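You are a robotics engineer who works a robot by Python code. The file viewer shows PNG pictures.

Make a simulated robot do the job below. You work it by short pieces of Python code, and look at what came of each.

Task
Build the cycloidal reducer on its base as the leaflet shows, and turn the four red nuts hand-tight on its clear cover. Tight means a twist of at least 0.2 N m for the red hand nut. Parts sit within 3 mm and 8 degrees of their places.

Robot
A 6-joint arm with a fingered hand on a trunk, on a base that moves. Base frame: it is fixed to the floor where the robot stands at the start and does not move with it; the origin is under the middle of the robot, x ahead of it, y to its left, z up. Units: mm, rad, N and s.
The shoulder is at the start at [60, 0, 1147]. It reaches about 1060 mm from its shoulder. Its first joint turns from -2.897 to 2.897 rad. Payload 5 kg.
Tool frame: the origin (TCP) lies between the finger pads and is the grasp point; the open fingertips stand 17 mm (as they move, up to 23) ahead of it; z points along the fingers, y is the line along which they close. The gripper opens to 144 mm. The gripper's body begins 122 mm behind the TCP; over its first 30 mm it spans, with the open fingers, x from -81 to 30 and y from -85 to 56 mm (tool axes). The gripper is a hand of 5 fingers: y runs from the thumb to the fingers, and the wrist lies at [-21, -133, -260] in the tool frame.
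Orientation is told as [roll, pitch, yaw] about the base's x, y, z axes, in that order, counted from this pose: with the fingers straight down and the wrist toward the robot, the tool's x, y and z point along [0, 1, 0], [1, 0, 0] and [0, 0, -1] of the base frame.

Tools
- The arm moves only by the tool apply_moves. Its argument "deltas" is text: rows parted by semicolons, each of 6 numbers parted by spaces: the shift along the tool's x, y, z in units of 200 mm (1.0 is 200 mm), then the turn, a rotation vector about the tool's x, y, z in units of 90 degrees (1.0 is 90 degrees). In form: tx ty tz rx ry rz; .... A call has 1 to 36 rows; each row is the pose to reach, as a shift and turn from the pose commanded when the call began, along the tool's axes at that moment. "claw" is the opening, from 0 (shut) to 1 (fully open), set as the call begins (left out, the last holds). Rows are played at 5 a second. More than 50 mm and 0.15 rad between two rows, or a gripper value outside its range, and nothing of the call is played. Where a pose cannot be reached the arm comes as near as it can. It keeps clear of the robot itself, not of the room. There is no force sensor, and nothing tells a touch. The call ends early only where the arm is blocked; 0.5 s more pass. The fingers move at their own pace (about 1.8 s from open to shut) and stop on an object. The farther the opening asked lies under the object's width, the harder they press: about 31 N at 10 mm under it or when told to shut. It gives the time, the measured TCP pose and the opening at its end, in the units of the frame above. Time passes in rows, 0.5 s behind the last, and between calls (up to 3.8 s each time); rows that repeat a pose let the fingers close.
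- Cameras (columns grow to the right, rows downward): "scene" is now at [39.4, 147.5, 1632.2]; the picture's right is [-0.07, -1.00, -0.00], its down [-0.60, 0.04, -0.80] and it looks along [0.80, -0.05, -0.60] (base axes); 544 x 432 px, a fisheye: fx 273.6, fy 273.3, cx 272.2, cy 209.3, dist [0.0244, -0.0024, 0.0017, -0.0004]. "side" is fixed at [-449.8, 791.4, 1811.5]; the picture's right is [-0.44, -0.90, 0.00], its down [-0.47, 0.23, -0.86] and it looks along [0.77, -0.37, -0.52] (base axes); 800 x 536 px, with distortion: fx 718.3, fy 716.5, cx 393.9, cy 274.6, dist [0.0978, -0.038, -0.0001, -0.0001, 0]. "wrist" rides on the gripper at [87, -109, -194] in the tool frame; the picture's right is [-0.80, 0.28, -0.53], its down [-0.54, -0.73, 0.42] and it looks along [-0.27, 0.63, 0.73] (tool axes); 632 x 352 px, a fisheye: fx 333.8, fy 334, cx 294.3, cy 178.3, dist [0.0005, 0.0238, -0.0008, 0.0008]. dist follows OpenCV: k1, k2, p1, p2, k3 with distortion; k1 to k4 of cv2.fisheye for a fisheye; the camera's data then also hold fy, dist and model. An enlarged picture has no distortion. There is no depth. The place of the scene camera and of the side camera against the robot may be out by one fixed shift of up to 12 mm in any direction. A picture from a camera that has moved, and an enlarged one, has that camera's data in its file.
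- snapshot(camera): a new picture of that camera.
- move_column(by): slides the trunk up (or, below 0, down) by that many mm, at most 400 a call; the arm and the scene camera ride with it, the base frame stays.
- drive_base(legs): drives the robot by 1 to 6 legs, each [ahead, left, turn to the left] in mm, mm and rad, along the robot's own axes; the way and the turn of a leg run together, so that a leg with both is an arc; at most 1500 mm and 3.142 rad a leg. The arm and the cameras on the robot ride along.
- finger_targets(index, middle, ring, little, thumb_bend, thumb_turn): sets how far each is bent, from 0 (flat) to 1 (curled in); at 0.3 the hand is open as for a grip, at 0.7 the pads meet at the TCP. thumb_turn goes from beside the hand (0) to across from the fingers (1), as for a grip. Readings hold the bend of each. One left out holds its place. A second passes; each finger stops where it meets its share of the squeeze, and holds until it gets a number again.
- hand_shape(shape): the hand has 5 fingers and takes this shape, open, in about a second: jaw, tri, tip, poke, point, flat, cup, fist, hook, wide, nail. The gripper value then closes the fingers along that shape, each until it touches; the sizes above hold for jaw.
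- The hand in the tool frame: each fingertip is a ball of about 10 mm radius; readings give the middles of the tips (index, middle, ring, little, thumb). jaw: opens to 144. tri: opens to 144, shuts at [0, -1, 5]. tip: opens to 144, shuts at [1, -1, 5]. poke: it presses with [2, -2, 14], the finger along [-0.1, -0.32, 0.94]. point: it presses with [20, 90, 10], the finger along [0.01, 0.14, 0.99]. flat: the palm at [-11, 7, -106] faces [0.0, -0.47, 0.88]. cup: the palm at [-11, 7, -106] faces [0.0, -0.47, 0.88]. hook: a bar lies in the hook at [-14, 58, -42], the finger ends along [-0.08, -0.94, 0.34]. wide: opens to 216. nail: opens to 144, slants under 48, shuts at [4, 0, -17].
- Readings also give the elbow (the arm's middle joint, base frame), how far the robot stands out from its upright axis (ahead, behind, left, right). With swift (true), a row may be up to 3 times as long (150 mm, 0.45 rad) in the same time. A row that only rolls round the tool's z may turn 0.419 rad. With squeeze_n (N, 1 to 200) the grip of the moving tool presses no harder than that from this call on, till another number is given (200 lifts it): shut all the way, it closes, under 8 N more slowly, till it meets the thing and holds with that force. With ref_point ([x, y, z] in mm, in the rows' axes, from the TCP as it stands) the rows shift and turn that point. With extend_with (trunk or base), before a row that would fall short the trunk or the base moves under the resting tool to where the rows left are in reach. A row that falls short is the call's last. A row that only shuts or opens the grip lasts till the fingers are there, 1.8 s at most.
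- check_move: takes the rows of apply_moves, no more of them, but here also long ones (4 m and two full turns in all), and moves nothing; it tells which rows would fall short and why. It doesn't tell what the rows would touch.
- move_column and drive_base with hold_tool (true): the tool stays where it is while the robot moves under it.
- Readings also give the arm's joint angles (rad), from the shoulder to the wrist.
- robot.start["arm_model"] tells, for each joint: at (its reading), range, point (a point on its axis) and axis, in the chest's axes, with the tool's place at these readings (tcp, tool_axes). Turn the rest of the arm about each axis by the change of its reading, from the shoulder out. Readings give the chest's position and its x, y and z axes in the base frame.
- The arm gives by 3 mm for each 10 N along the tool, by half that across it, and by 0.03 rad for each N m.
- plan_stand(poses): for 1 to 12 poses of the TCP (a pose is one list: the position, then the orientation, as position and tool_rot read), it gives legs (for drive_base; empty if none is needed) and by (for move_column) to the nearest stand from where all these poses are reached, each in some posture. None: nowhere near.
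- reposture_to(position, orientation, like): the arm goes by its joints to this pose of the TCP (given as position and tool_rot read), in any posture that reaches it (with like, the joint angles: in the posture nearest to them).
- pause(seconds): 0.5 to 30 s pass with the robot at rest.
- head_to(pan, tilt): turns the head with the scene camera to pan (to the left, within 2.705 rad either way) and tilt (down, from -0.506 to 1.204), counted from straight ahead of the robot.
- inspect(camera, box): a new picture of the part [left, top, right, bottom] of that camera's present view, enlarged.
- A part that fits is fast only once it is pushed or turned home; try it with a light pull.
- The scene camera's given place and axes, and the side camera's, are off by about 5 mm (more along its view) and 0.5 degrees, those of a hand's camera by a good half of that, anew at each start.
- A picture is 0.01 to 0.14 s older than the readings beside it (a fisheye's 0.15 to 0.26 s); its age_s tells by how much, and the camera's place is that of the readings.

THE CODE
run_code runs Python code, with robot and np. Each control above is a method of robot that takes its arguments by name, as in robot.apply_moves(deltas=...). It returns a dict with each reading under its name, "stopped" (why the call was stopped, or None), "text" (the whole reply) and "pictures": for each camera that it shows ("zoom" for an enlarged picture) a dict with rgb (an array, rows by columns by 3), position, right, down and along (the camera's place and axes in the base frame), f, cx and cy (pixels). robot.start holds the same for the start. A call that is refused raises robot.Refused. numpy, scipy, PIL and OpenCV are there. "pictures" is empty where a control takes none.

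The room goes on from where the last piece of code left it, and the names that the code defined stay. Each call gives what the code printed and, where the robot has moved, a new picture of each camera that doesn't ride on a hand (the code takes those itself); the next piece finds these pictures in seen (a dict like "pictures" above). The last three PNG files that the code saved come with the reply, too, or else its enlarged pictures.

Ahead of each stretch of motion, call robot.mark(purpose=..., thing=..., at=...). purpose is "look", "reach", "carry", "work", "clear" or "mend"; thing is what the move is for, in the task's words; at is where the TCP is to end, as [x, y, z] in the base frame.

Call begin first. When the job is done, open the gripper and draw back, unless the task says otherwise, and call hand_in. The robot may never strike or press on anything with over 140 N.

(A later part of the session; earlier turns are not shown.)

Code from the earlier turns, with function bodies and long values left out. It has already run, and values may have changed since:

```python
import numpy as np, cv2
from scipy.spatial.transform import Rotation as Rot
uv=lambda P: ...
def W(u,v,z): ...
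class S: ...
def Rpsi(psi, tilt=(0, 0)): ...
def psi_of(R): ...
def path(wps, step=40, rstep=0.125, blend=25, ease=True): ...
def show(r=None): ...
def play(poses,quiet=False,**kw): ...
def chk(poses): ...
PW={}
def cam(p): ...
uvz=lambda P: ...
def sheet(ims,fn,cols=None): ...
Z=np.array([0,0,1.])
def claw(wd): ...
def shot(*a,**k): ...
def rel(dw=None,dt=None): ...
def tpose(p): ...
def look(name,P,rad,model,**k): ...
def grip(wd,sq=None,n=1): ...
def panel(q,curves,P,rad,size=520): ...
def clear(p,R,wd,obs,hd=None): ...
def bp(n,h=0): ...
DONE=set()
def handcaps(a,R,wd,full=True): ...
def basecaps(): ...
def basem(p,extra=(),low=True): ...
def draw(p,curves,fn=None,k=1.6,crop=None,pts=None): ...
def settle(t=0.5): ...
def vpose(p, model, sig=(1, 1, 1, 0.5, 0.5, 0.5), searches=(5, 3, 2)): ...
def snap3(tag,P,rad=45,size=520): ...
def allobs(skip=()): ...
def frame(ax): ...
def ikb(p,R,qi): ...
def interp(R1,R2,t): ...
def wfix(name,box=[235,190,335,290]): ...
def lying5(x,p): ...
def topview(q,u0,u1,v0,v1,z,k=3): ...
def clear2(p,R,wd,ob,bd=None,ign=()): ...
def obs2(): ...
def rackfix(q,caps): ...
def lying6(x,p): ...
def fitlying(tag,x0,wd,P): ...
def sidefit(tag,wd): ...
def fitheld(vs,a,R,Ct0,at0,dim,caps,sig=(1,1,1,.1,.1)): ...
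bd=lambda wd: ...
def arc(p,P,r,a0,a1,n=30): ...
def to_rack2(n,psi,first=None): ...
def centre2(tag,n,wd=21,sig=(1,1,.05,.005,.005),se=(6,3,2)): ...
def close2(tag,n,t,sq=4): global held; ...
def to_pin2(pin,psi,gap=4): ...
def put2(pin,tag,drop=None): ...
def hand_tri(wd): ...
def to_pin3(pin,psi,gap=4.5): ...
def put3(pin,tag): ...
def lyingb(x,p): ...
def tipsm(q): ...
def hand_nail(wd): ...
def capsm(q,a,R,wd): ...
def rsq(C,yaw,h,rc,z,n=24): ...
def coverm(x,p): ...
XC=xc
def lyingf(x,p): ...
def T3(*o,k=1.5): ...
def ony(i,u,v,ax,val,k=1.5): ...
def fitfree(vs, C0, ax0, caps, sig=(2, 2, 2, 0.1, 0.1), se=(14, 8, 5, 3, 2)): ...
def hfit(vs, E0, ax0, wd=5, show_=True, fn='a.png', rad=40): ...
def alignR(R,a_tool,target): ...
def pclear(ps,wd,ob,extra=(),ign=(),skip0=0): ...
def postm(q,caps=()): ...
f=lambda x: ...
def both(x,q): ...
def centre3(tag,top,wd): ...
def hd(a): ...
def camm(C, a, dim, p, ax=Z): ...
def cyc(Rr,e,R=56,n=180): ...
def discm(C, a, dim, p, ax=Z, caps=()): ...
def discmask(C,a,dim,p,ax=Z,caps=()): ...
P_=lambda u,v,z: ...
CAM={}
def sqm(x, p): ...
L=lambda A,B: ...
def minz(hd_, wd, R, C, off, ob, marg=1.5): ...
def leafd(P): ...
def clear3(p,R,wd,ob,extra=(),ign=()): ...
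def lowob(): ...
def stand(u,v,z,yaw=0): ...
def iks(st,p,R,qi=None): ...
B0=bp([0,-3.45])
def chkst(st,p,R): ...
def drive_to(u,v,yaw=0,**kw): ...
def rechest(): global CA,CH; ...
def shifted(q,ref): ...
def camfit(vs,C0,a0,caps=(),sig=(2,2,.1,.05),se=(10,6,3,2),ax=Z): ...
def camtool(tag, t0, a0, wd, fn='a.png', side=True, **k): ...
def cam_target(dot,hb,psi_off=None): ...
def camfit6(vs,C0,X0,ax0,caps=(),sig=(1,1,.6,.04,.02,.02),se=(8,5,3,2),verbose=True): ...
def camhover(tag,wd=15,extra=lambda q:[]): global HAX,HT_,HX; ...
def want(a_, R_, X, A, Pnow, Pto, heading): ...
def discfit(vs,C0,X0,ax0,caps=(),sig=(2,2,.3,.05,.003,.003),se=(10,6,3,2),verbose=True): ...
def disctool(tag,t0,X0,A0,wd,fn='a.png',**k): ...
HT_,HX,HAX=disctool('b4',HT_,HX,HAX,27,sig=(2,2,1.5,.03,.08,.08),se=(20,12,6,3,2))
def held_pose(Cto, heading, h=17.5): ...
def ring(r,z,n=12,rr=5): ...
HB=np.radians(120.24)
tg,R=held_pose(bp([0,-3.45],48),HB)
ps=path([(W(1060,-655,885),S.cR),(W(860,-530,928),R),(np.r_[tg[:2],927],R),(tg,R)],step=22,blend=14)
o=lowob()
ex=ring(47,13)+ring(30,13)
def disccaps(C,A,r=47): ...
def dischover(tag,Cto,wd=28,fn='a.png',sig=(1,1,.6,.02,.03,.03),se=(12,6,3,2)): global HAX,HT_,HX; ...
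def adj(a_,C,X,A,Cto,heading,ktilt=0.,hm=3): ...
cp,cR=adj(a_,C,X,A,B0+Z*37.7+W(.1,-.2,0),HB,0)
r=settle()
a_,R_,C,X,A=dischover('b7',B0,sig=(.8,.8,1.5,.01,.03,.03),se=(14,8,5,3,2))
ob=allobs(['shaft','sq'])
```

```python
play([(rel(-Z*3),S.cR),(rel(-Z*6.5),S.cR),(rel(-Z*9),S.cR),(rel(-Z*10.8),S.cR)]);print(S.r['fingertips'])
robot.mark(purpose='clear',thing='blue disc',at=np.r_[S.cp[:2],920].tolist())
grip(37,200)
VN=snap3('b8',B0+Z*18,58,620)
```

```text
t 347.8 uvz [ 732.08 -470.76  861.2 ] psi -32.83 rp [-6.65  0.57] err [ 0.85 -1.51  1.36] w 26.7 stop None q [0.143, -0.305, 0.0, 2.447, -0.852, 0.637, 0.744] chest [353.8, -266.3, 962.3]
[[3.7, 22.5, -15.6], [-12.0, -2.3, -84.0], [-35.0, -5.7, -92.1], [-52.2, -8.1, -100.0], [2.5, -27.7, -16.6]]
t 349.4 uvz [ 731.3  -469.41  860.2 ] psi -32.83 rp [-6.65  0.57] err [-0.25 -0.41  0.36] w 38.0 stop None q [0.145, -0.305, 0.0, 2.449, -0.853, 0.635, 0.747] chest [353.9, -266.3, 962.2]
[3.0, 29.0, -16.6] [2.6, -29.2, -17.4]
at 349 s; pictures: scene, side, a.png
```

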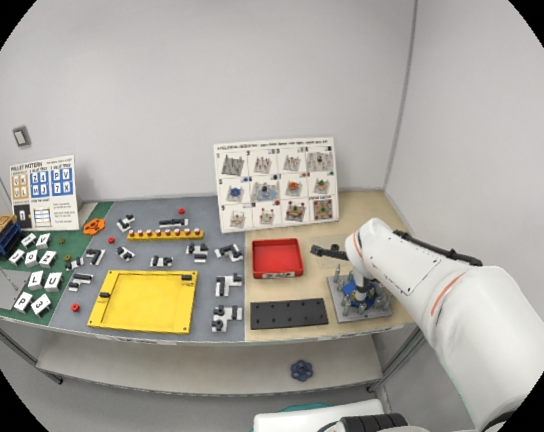

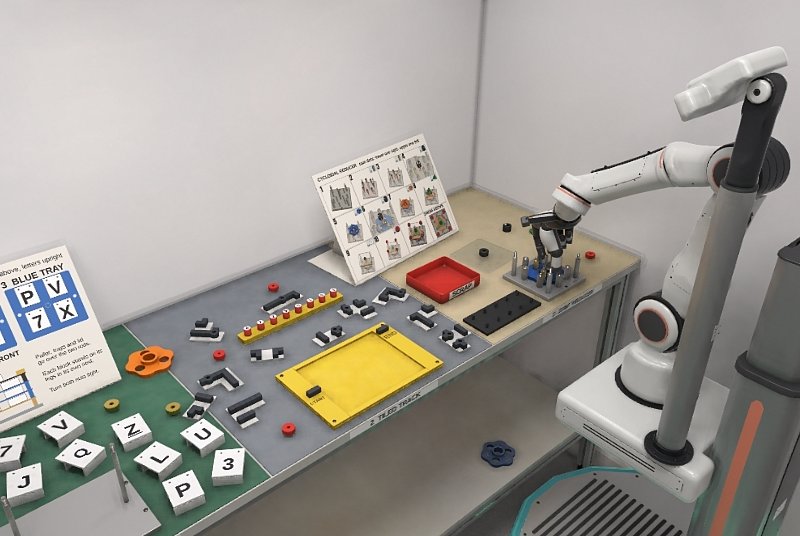

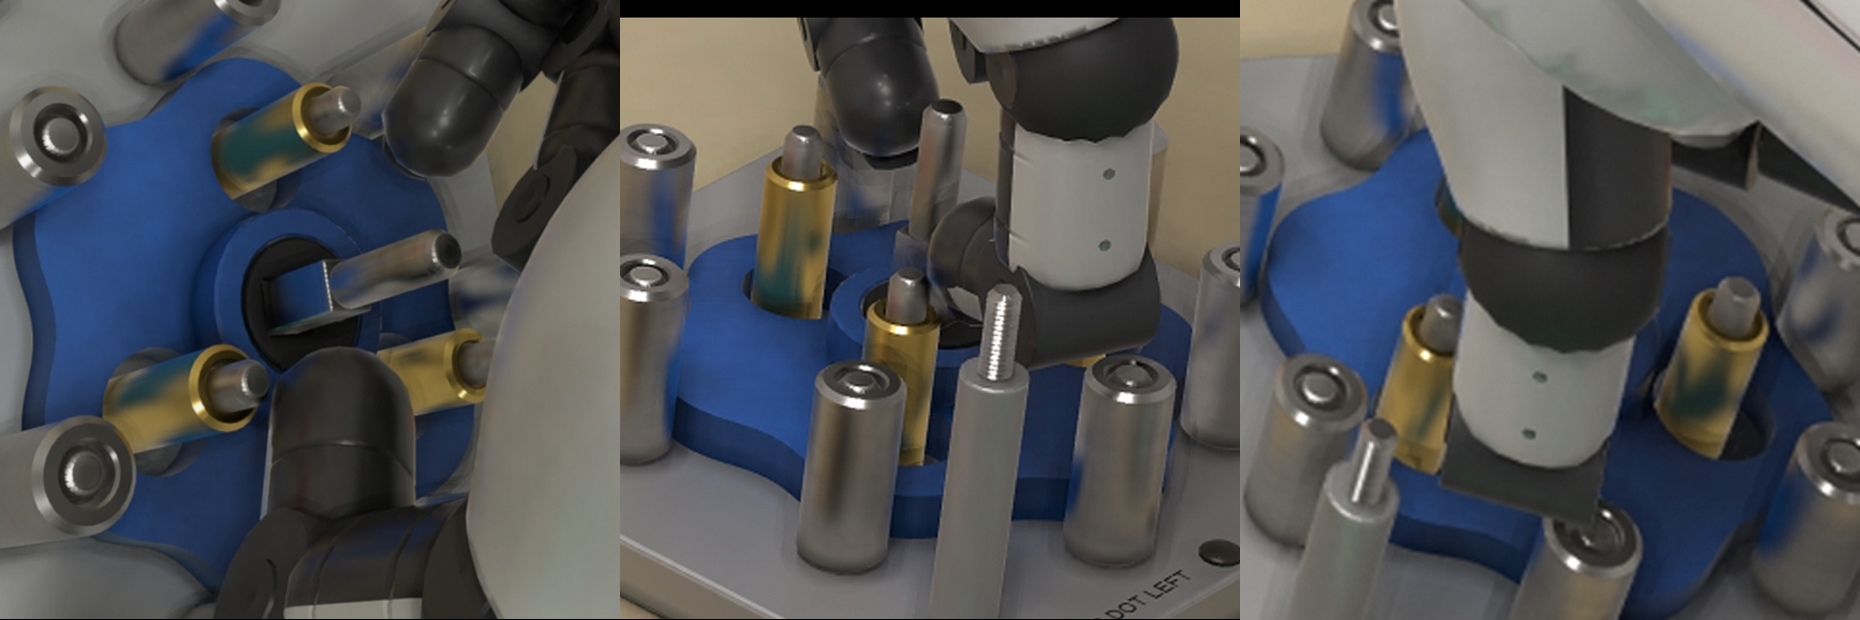

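```python
DONE.add('blue')
def lowob():
    o={n:(W(c[0],c[1],0),12.5,838.7) for n,c in CAM.items()}
    if 'green' not in DONE: o['green']=(PW['greenhub'],40,827);o['greenhub']=(PW['greenhub'],13,837.5)
    if 'cover' not in DONE: o['knob']=(W(*XC[:2],0),13,839.3)
    return o
C2=W(*CAM['cam2'][:2],838.7);R=Rpsi(-65.5);TT=np.array([3.0,-1.8,-9.0]);tg=C2-R@TT
robot.mark(purpose='reach',thing='upper black cam',at=tg.tolist())
ps=path([(np.r_[S.cp[:2],918],S.cR),(W(830,-520,922),Rpsi(-48)),(tg+W(-12,8,42),R),(tg+Z*15,R)],step=28,blend=15)
o=lowob();o.update(allobs());print(len(ps),pclear(ps,36,o,ign=['bench'],skip0=2));chk(ps)
play(ps,claw=claw(35),quiet=True);r=settle();show()
t0,a=camtool('c2a',S.R.T@(C2-S.p),CAM['cam2'][2],35,sig=(2,2,.05,.3),side=False)
vs=[vpose(shot(c[:2]+'b9',c,bp('shaft',25),rad),lambda q:basem(q)) for c,rad in (('side',100),('scene',82))]
C,X,A,m=discfit(vs,B0,hd(HB),Z,list(basecaps().values()),sig=(1,1,1.5,.02,.02,.02),se=(6,3,2));print('blue',uvz(C)-uvz(B0),uv(A)*57.3,np.degrees(np.arctan2(*uv(X)[::-1])))
sheet([panel(q,m(q),B0+Z*20,70,760) for q in vs],'b.png')
```

```text
15 (np.float64(16.1), 'cam2', 3, 14, array([ 977., -602.,  845.]))
every row is in reach
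fingertips at the last pose, as now bent (base frame): [[1121.0, -346.0, 861.0], [1087.0, -328.0, 912.0], [1066.0, -339.0, 925.0], [1052.0, -348.0, 934.0], [1083.0, -300.0, 862.0]]
t 354.1 uvz [ 977.71 -603.52  845.7 ] psi -65.38 rp [ 0.   -0.17] err [ 0.91 -1.09  1.  ] w 34.4 stop None q [0.244, 0.49, 0.0, 1.548, -0.965, 0.934, 1.086] chest [355.6, -267.0, 961.6]
wc2a med 0.39 inl 108/184
cam in tool [ 2.51 -2.33  6.65] z 839.789293737877 heading -5.361065717307134 minus psi 60.06107232027954
sib9 med 0.20 inl 174/618; scb9 med 0.24 inl 294/618
blue [-0.2  -0.04 -0.2 ] [-0.    0.02] 119.64000861066657
at 354 s; pictures: scene, side, a.png, b.png
```

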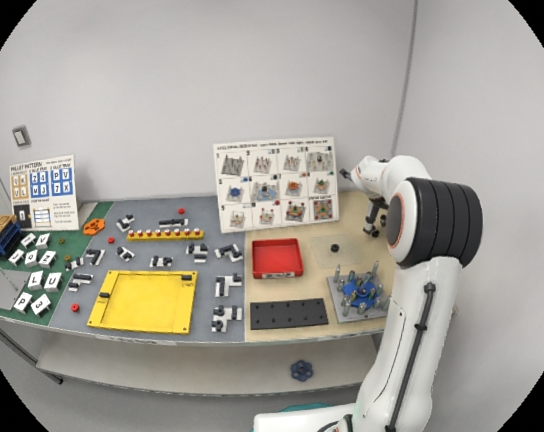

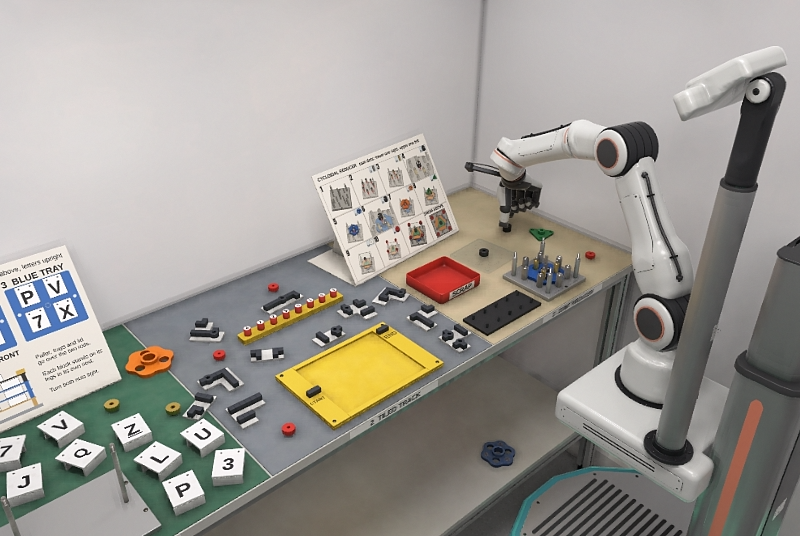

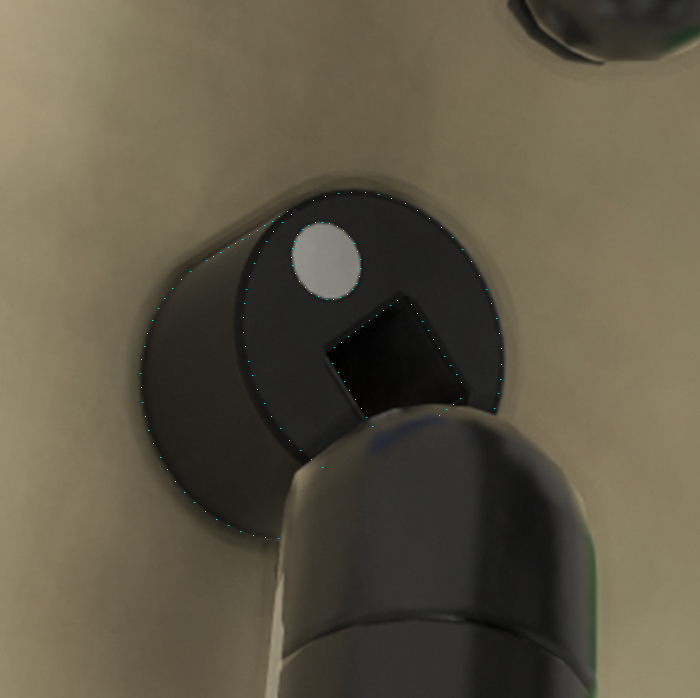

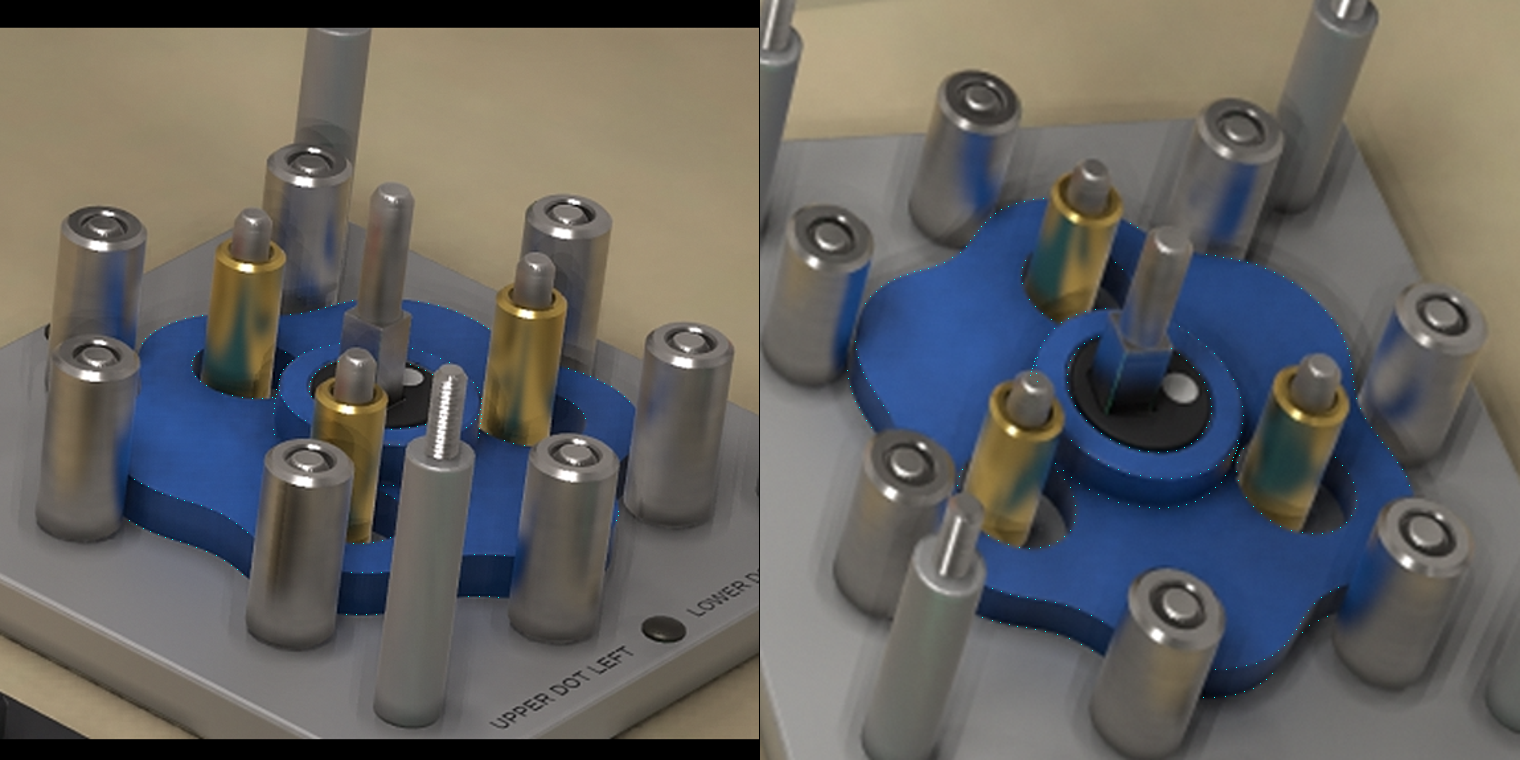

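```python
TT=np.array([2.7,-2.2,-9.6])
play(path([(rel(dt=(t0-TT)*[1,1,.35]),S.cR),(rel(dt=t0-TT),S.cR)],step=6,blend=3));settle()
t,a=camtool('c2b',TT,a,35,'b.png',side=False,sig=(2,2,.05,.3))
assert abs(t[0]-2.7)<1.3 and abs(t[1]+2.2)<2.2 and t[2]<-8.3
grip(0,5,2)
robot.mark(purpose='carry',thing='upper black cam',at=np.r_[bp([0,3.45])[:2],862].tolist())
play([(rel(Z*3),S.cR),(rel(Z*9),S.cR),(rel(Z*13),S.cR)]);r=settle();print(r['fingertips'])
t,a=camtool('c2d',t,a,15,'a.png',sig=(2,2,.05,.5))
```

```text
t 355.4 uvz [ 976.12 -602.88  828.5 ] psi -65.38 rp [ 0.   -0.17] err [-0.57 -0.87  0.05] w 34.4 stop None q [0.244, 0.508, 0.0, 1.566, -0.979, 0.904, 1.127] chest [355.6, -267.0, 961.6]
wc2b med 0.49 inl 124/184
cam in tool [ 3.17 -1.84 -9.72] z 839.2901740315018 heading -5.294837678756128 minus psi 60.021901170709185
t 357.6 uvz [ 976.64 -602.5   828.9 ] psi -65.38 rp [ 0.   -0.17] err [-0.17 -0.37  0.45] w 15.1 stop None q [0.244, 0.506, 0.0, 1.566, -0.979, 0.904, 1.126] chest [355.5, -266.9, 961.6]
[4.6, 15.7, -15.6] [3.5, -21.8, -17.5]
t 358.7 uvz [ 974.99 -603.61  840.9 ] psi -65.38 rp [ 0.   -0.17] err [-1.47 -1.87 -0.55] w 15.1 stop None q [0.244, 0.494, 0.0, 1.553, -0.969, 0.927, 1.096] chest [355.6, -267.0, 961.6]
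[[4.6, 15.7, -15.6], [-12.2, -5.1, -76.4], [-35.1, -8.4, -87.0], [-50.7, -9.8, -95.7], [3.6, -23.4, -17.2]]
wc2d med 0.41 inl 96/184
cam in tool [ 3.36 -2.75 -9.58] z 851.8696375443618 heading -5.591601823175273 minus psi 59.77460809643343
at 359 s; pictures: scene, side, b.png, a.png
```

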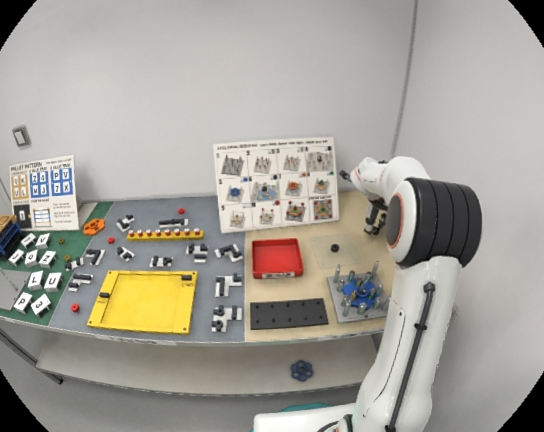

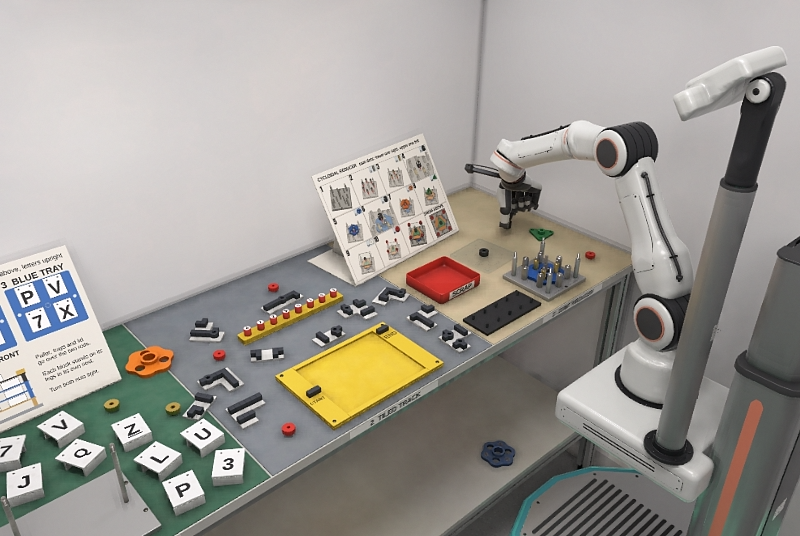

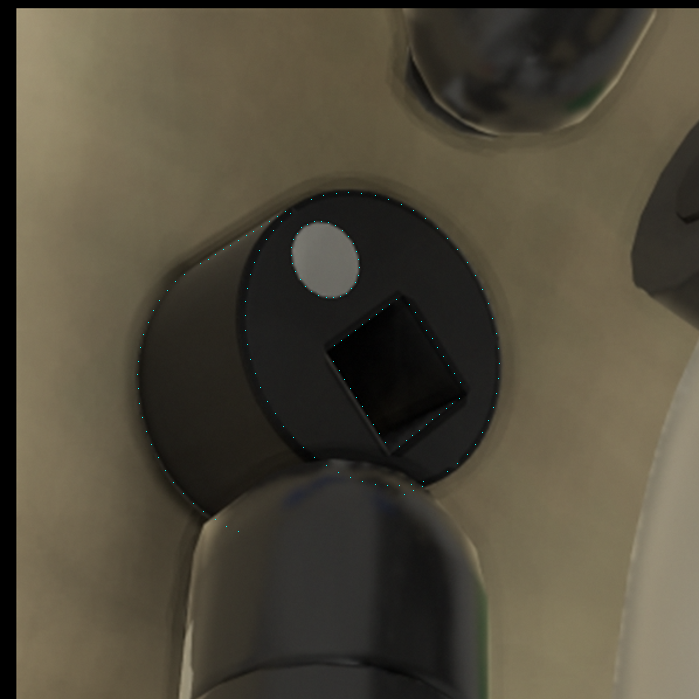

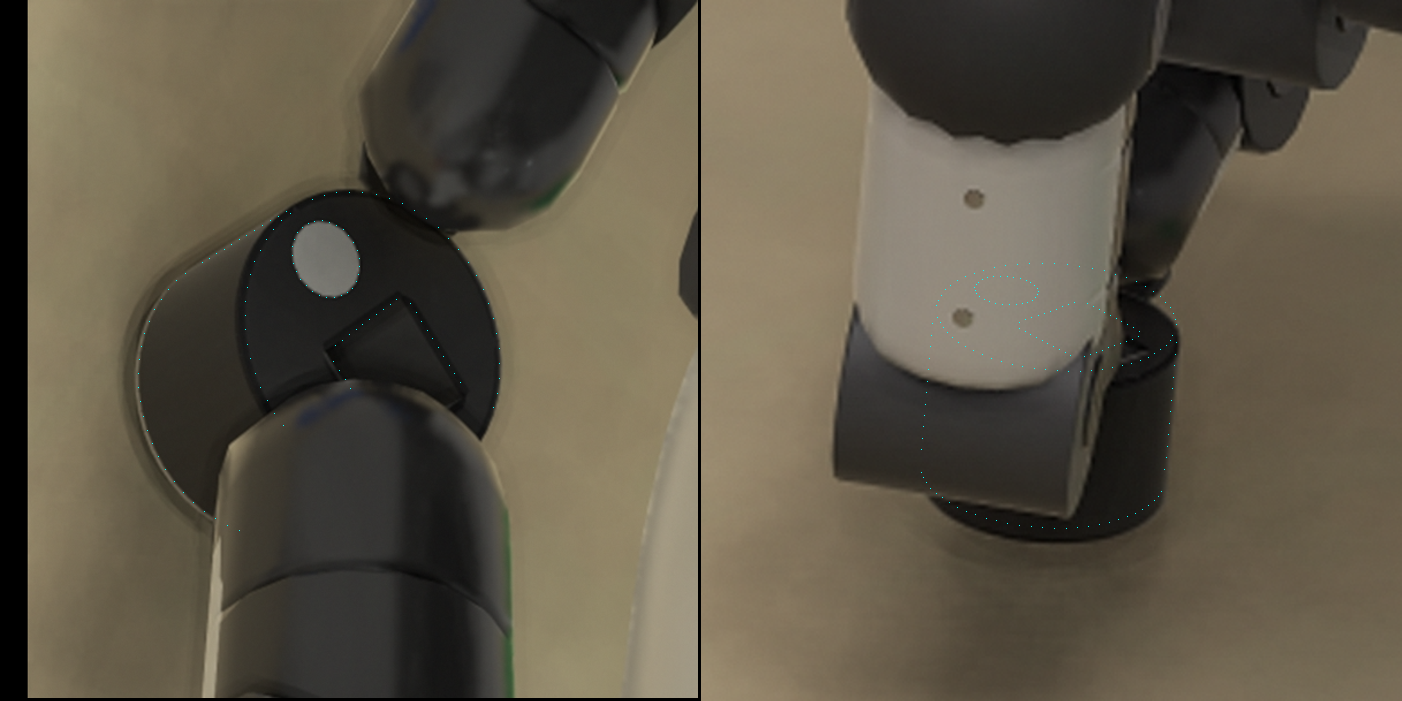

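```python
CAM.pop('cam2');HT_,HD=np.array([3.2,-2.4,-9.0]),59.8
HAX=np.array([0,0,-1.]);HX=np.array([np.sin(np.radians(HD)),np.cos(np.radians(HD)),0])
tg,R=cam_target(90.5,61.2+4)
ps=path([(W(965,-598,885),Rpsi(-58)),(W(825,-505,930),Rpsi(5)),(np.r_[tg[:2],924],R),(tg,R)],step=24,rstep=.12,blend=15)
o=lowob();o.update(allobs());ex=[(HT_+[0,0,9],HT_+[0,0,10],13)]
print(len(ps),psi_of(R),pclear(ps[:-2],15,o,ex,ign=['bench']));chk(ps)
play(ps,quiet=True);r=settle();show();print(r['fingertips'])
a_,R_,C,X,A,Hb=camhover('c2e')
```

```text
18 30.70000000000001 (np.float64(14.2), 'shaft', 21, 15, array([ 742., -463.,  922.]))
every row is in reach
fingertips at the last pose, as now bent (base frame): [[838.0, -236.0, 923.0], [835.0, -262.0, 984.0], [848.0, -281.0, 994.0], [859.0, -293.0, 1003.0], [811.0, -265.0, 924.0]]
t 363.8 uvz [ 734.   -459.89  909.6 ] psi 30.59 rp [0.11 0.11] err [-1.48 -0.82  2.27] w 14.5 stop None q [0.583, -0.188, 0.0, 2.222, 0.438, 1.094, -1.806] chest [354.8, -266.1, 962.5]
[[4.1, 17.3, -15.1], [-11.5, -4.2, -77.1], [-35.1, -7.7, -87.5], [-51.5, -10.4, -95.3], [3.0, -22.1, -17.4]]
wc2e med 0.33 inl 165/264
true [ 734.72 -458.96  909.12] true-cmd [-0.93  0.52  1.79  2.83  0.41 -2.9 ] read-cmd [-1.64 -0.41  2.27] camread-cmd [-1.35  0.64  1.68]
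wzc2e med 0.48 inl 97/184; sic2ez med 0.59 inl 128/184; scc2ez med 0.46 inl 113/184
top in tool [ 3.21 -1.85 -8.64] tilt [2.93 0.53] dot 89.07656246266757 hole bottom - shaft foot [-1.47  0.63 66.69]
at 364 s; pictures: scene, side, a.png
```

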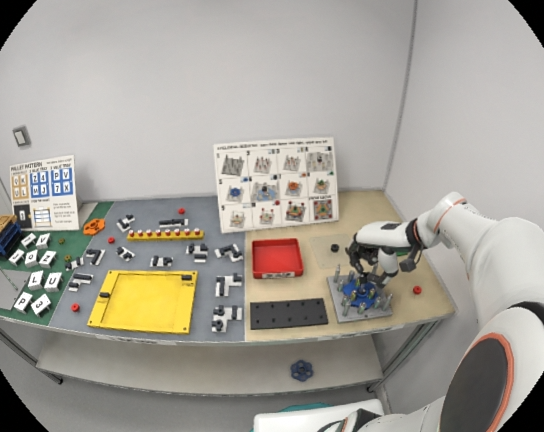

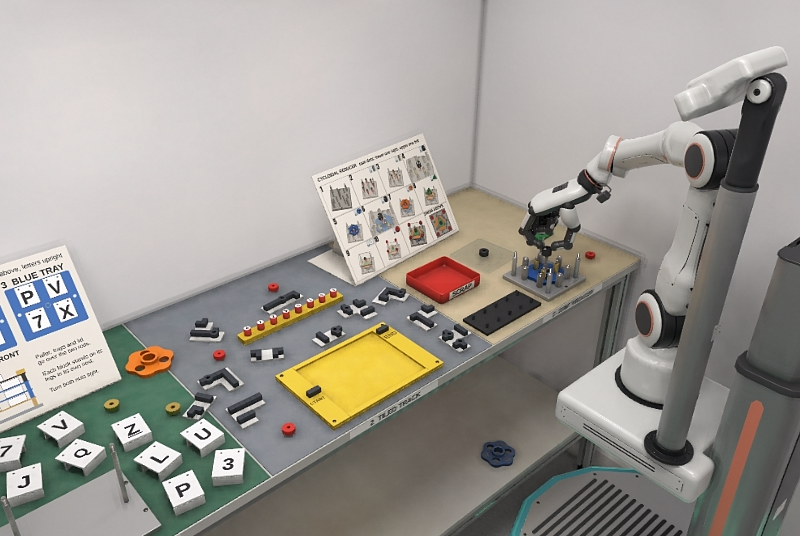

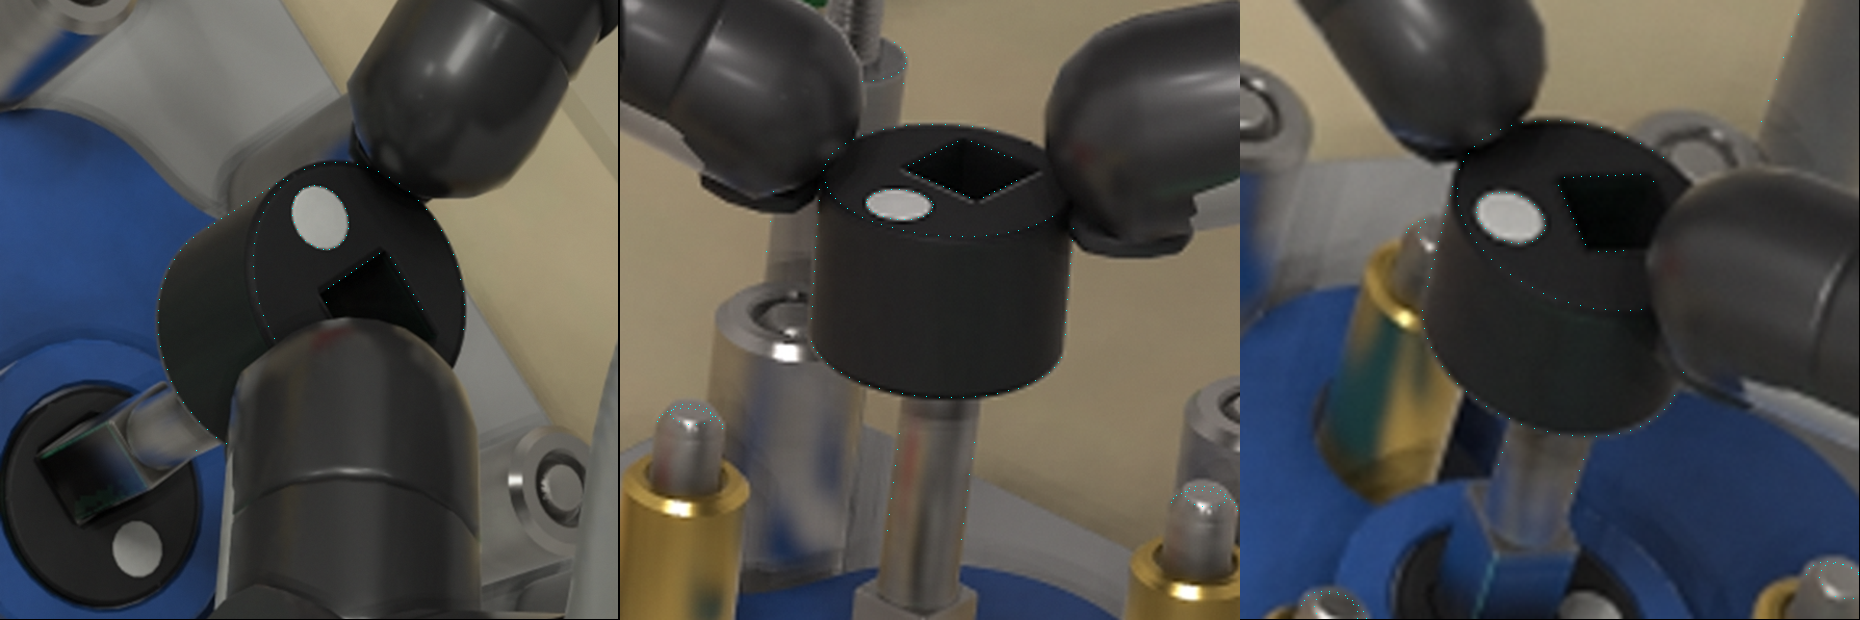

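```python
cp,cR=want(a_,R_,X,A,Hb,bp('shaft',63),np.radians(90.5))
play([(S.cp+(cp-S.cp)*.6,interp(S.cR,cR,.6)),(cp,cR),(cp-Z*1.5,cR),(cp-Z*4.5,cR),(cp-Z*10,cR),(cp-Z*16,cR),(cp-Z*21.5,cR),(cp-Z*24.5,cR)]);r=settle();show();print(r['fingertips'])
a_,R_,C,X,A,Hb=camhover('c2f')
for dz in range(10,24,2): print(dz,clear(a_-Z*dz,R_,22,ob),end=' ')
```

```text
t 366.5 uvz [ 735.82 -460.07  879.2 ] psi 31.85 rp [-0.97 -2.75] err [-0.74 -0.17 -0.16] w 14.8 stop None q [0.613, -0.157, 0.0, 2.286, 0.572, 1.037, -1.965] chest [354.8, -266.1, 962.5]
t 367.0 uvz [ 735.79 -460.17  879.3 ] psi 31.85 rp [-0.97 -2.75] err [-0.74 -0.27 -0.06] w 15.2 stop None q [0.613, -0.157, 0.0, 2.286, 0.572, 1.037, -1.965] chest [354.8, -266.2, 962.5]
[[5.3, 16.6, -16.0], [-11.6, -4.3, -76.1], [-35.1, -7.7, -87.5], [-51.5, -10.4, -95.3], [3.6, -22.4, -18.7]]
wc2f med 0.42 inl 168/284
true [ 736.54 -459.91  880.26] true-cmd [-0.04  0.19  0.9   0.91  1.17 -4.78] read-cmd [-0.78 -0.07 -0.06] camread-cmd [-0.49  0.76  1.43]
wzc2f med 0.34 inl 77/184; sic2fz med 0.61 inl 103/184; scc2fz med 0.50 inl 83/184
top in tool [ 3.46 -2.49 -8.72] tilt [-2.28 -0.92] dot 90.66409474282634 hole bottom - shaft foot [ 0.95 -0.13 37.62]
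10 (np.float64(3.8), 'shaft', 3) 12 (np.float64(2.7), 'I2', 3) 14 (np.float64(1.5), 'I2', 3) 16 (np.float64(0.5), 'I2', 3) 18 (np.float64(-0.2), 'I2', 3) 20 (np.float64(-0.7), 'I2', 3) 22 (np.float64(-1.6), 'I2b', 3)
at 367 s; pictures: scene, side, a.png
```

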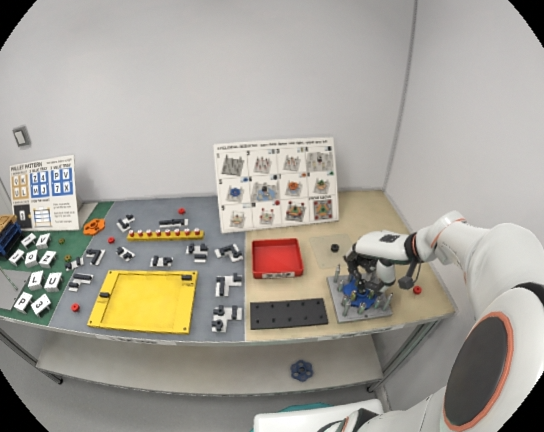

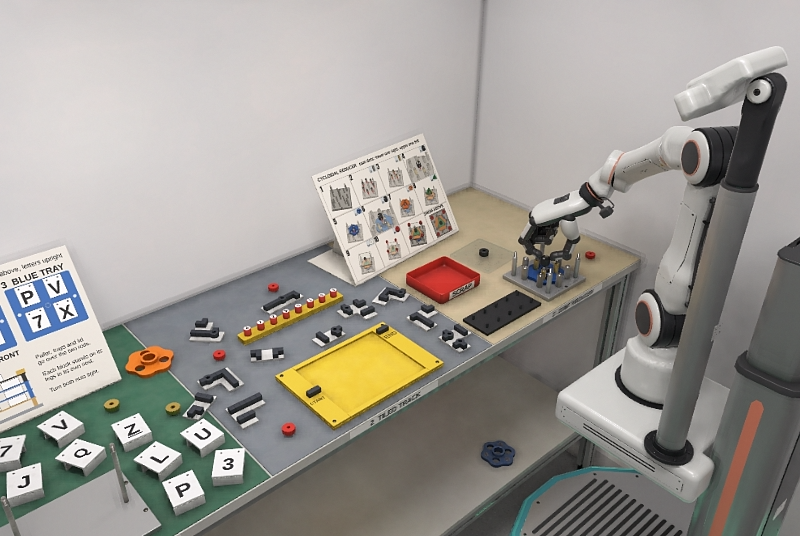

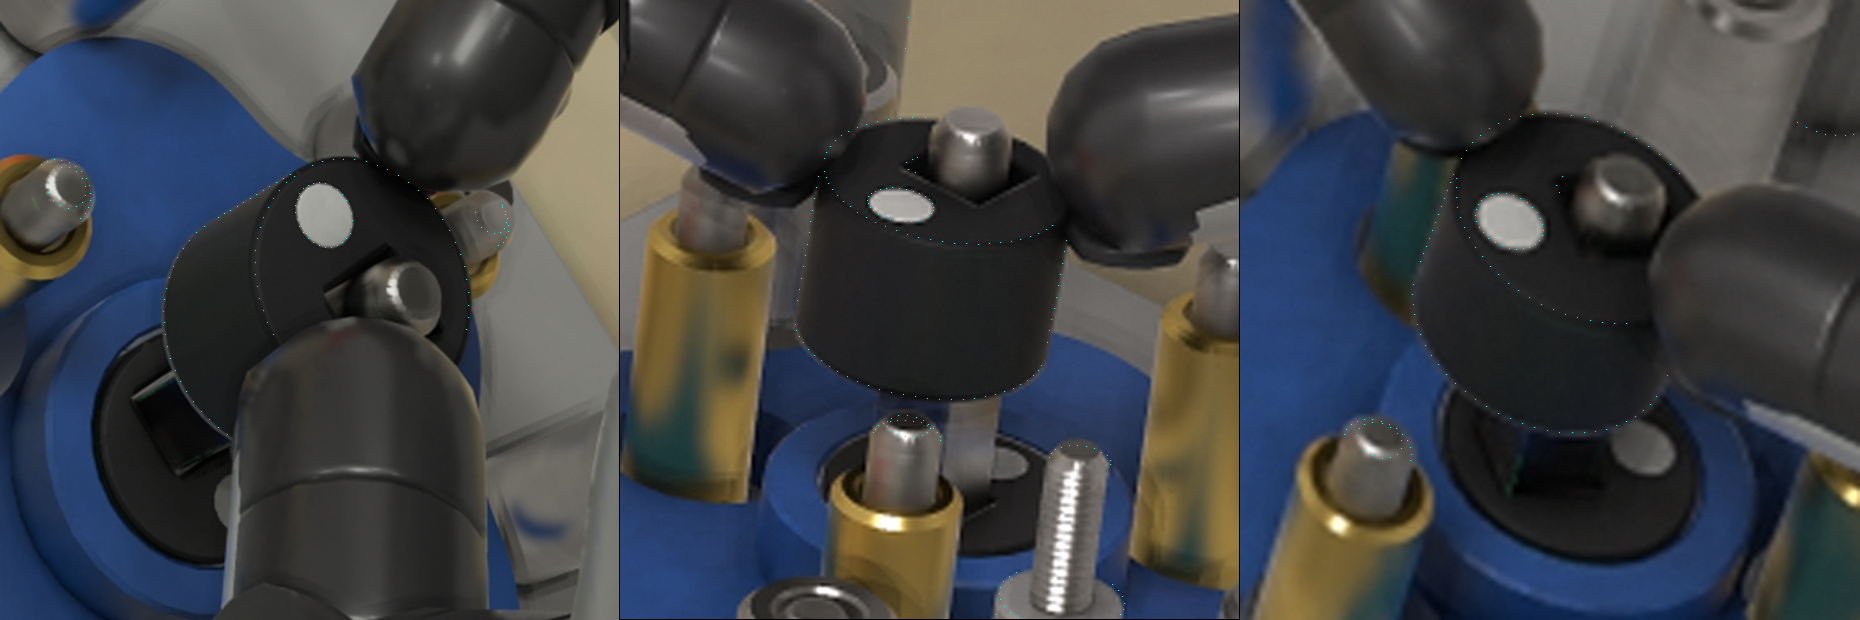

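```python
cp,cR=want(a_,R_,X,A,Hb,bp('shaft',37.2),np.radians(90.5))
play([(cp,cR),(cp-Z*1.2,cR),(cp-Z*2.8,cR),(cp-Z*4.8,cR),(cp-Z*7,cR)]);r=settle();show();print(r['fingertips'])
a_,R_,C,X,A,Hb=camhover('c2g')
for dz in range(4,16,2): print(dz,clear(a_-Z*dz,R_,22,ob),end=' ')
```

```text
t 368.3 uvz [ 734.74 -460.6   871.7 ] psi 31.91 rp [-0.52 -0.57] err [-1.02 -1.09 -0.07] w 15.6 stop None q [0.588, -0.14, 0.0, 2.278, 0.534, 1.016, -1.913] chest [354.8, -266.1, 962.5]
t 368.8 uvz [ 734.81 -460.73  871.8 ] psi 31.91 rp [-0.52 -0.57] err [-0.92 -1.19  0.03] w 15.5 stop None q [0.588, -0.14, 0.0, 2.278, 0.534, 1.014, -1.913] chest [354.8, -266.1, 962.5]
[[5.3, 16.6, -16.0], [-11.6, -4.3, -76.1], [-35.1, -7.7, -87.5], [-51.5, -10.4, -95.3], [3.6, -22.4, -18.7]]
wc2g med 0.55 inl 164/318
true [ 735.56 -459.47  872.4 ] true-cmd [-0.46  0.35  0.63  5.44 -2.8  -3.28] read-cmd [-1.2  -0.91  0.03] camread-cmd [-0.68  1.46  1.5 ]
wzc2g med 0.47 inl 76/184; sic2gz med 0.59 inl 92/184; scc2gz med 0.56 inl 81/184
top in tool [ 3.71 -2.48 -8.86] tilt [-2.09  1.3 ] dot 91.31397211641915 hole bottom - shaft foot [ 0.12 -0.07 30.15]
4 (np.float64(3.9), 'shaft', 3) 6 (np.float64(2.8), 'I2', 3) 8 (np.float64(1.7), 'I2', 3) 10 (np.float64(0.9), 'I2', 3) 12 (np.float64(0.3), 'I2', 3) 14 (np.float64(-0.2), 'I2b', 3)
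at 369 s; pictures: scene, side, a.png
```

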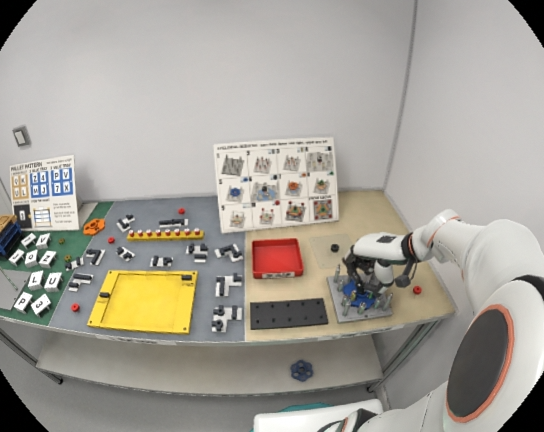

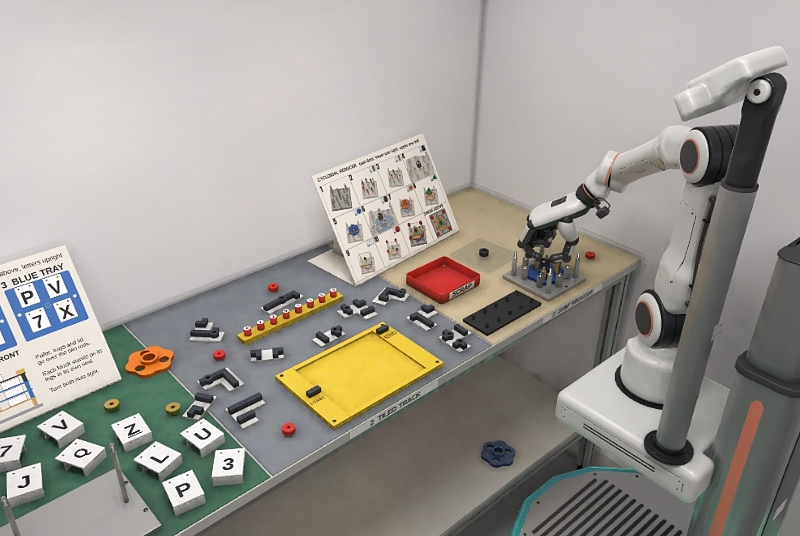

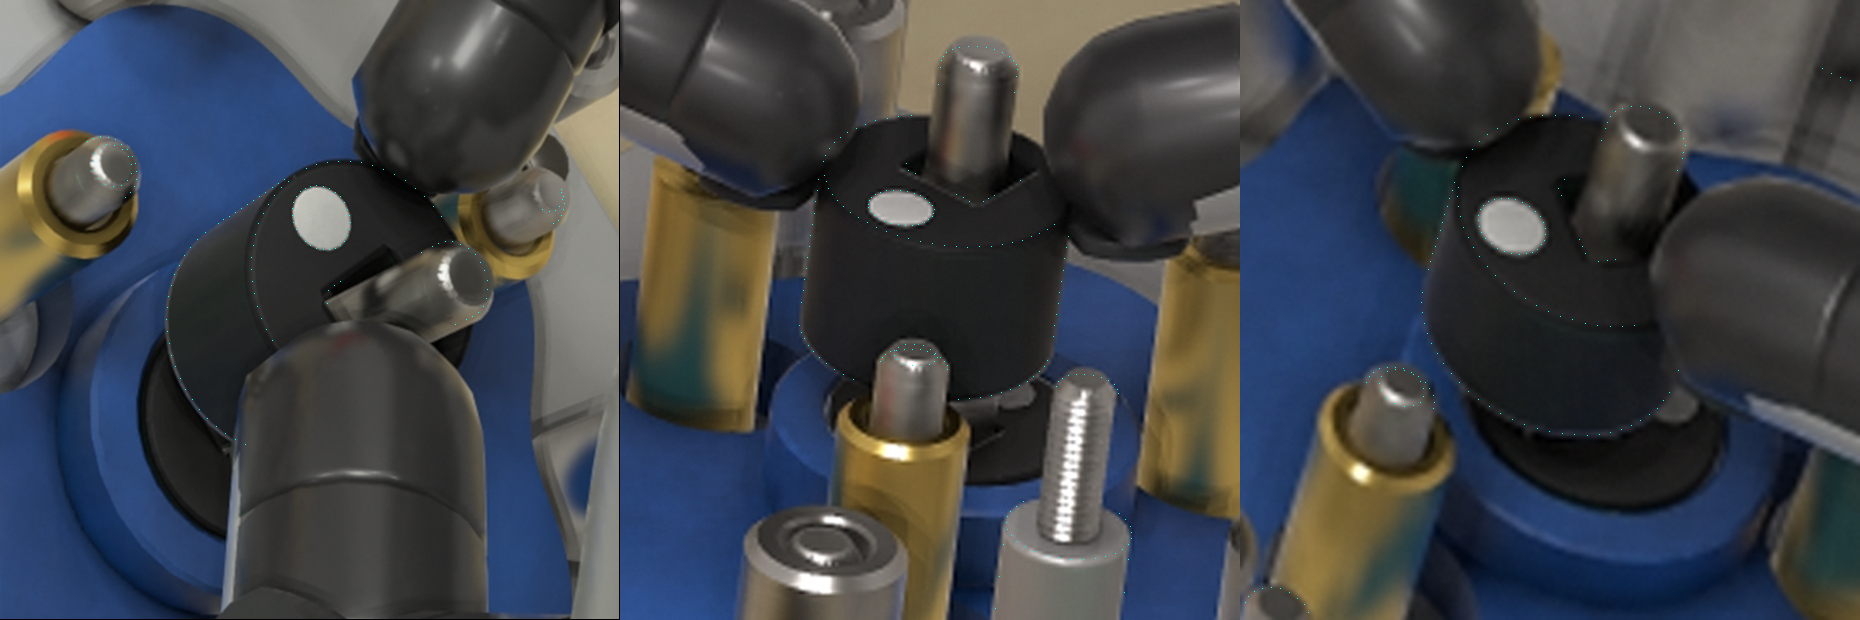

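```python
d=W(.4,-.1,0)
play([(rel(d*.5-Z*3.5),S.cR),(rel(d-Z*7.5),S.cR),(rel(d-Z*10),S.cR)])
robot.mark(purpose='clear',thing='upper black cam',at=np.r_[S.cp[:2],920].tolist())
grip(25,200);DONE.add('cam2')
VN=snap3('c2h',bp([0,3],30),40,620)
o1=cam(shot('sior','side',PW['orhub']-Z*8,130));o2=cam(shot('scor','scene',PW['orhub']-Z*8,120))
draw(o1,[],'b.png',1.7);draw(o2,[],'c.png',1.7)
```

```text
t 369.7 uvz [ 735.28 -460.13  863.2 ] psi 31.91 rp [-0.52 -0.57] err [-1.03 -0.5   1.43] w 15.6 stop None q [0.586, -0.122, 0.0, 2.286, 0.555, 0.993, -1.929] chest [354.8, -266.2, 962.5]
t 371.2 uvz [ 735.41 -460.06  863.3 ] psi 31.91 rp [-0.52 -0.57] err [-0.93 -0.4   1.53] w 24.7 stop None q [0.586, -0.124, 0.0, 2.286, 0.557, 0.993, -1.929] chest [354.8, -266.1, 962.5]
[4.2, 23.0, -16.1] [4.2, -24.0, -17.4]
at 371 s; pictures: scene, side, a.png, b.png, c.png
```

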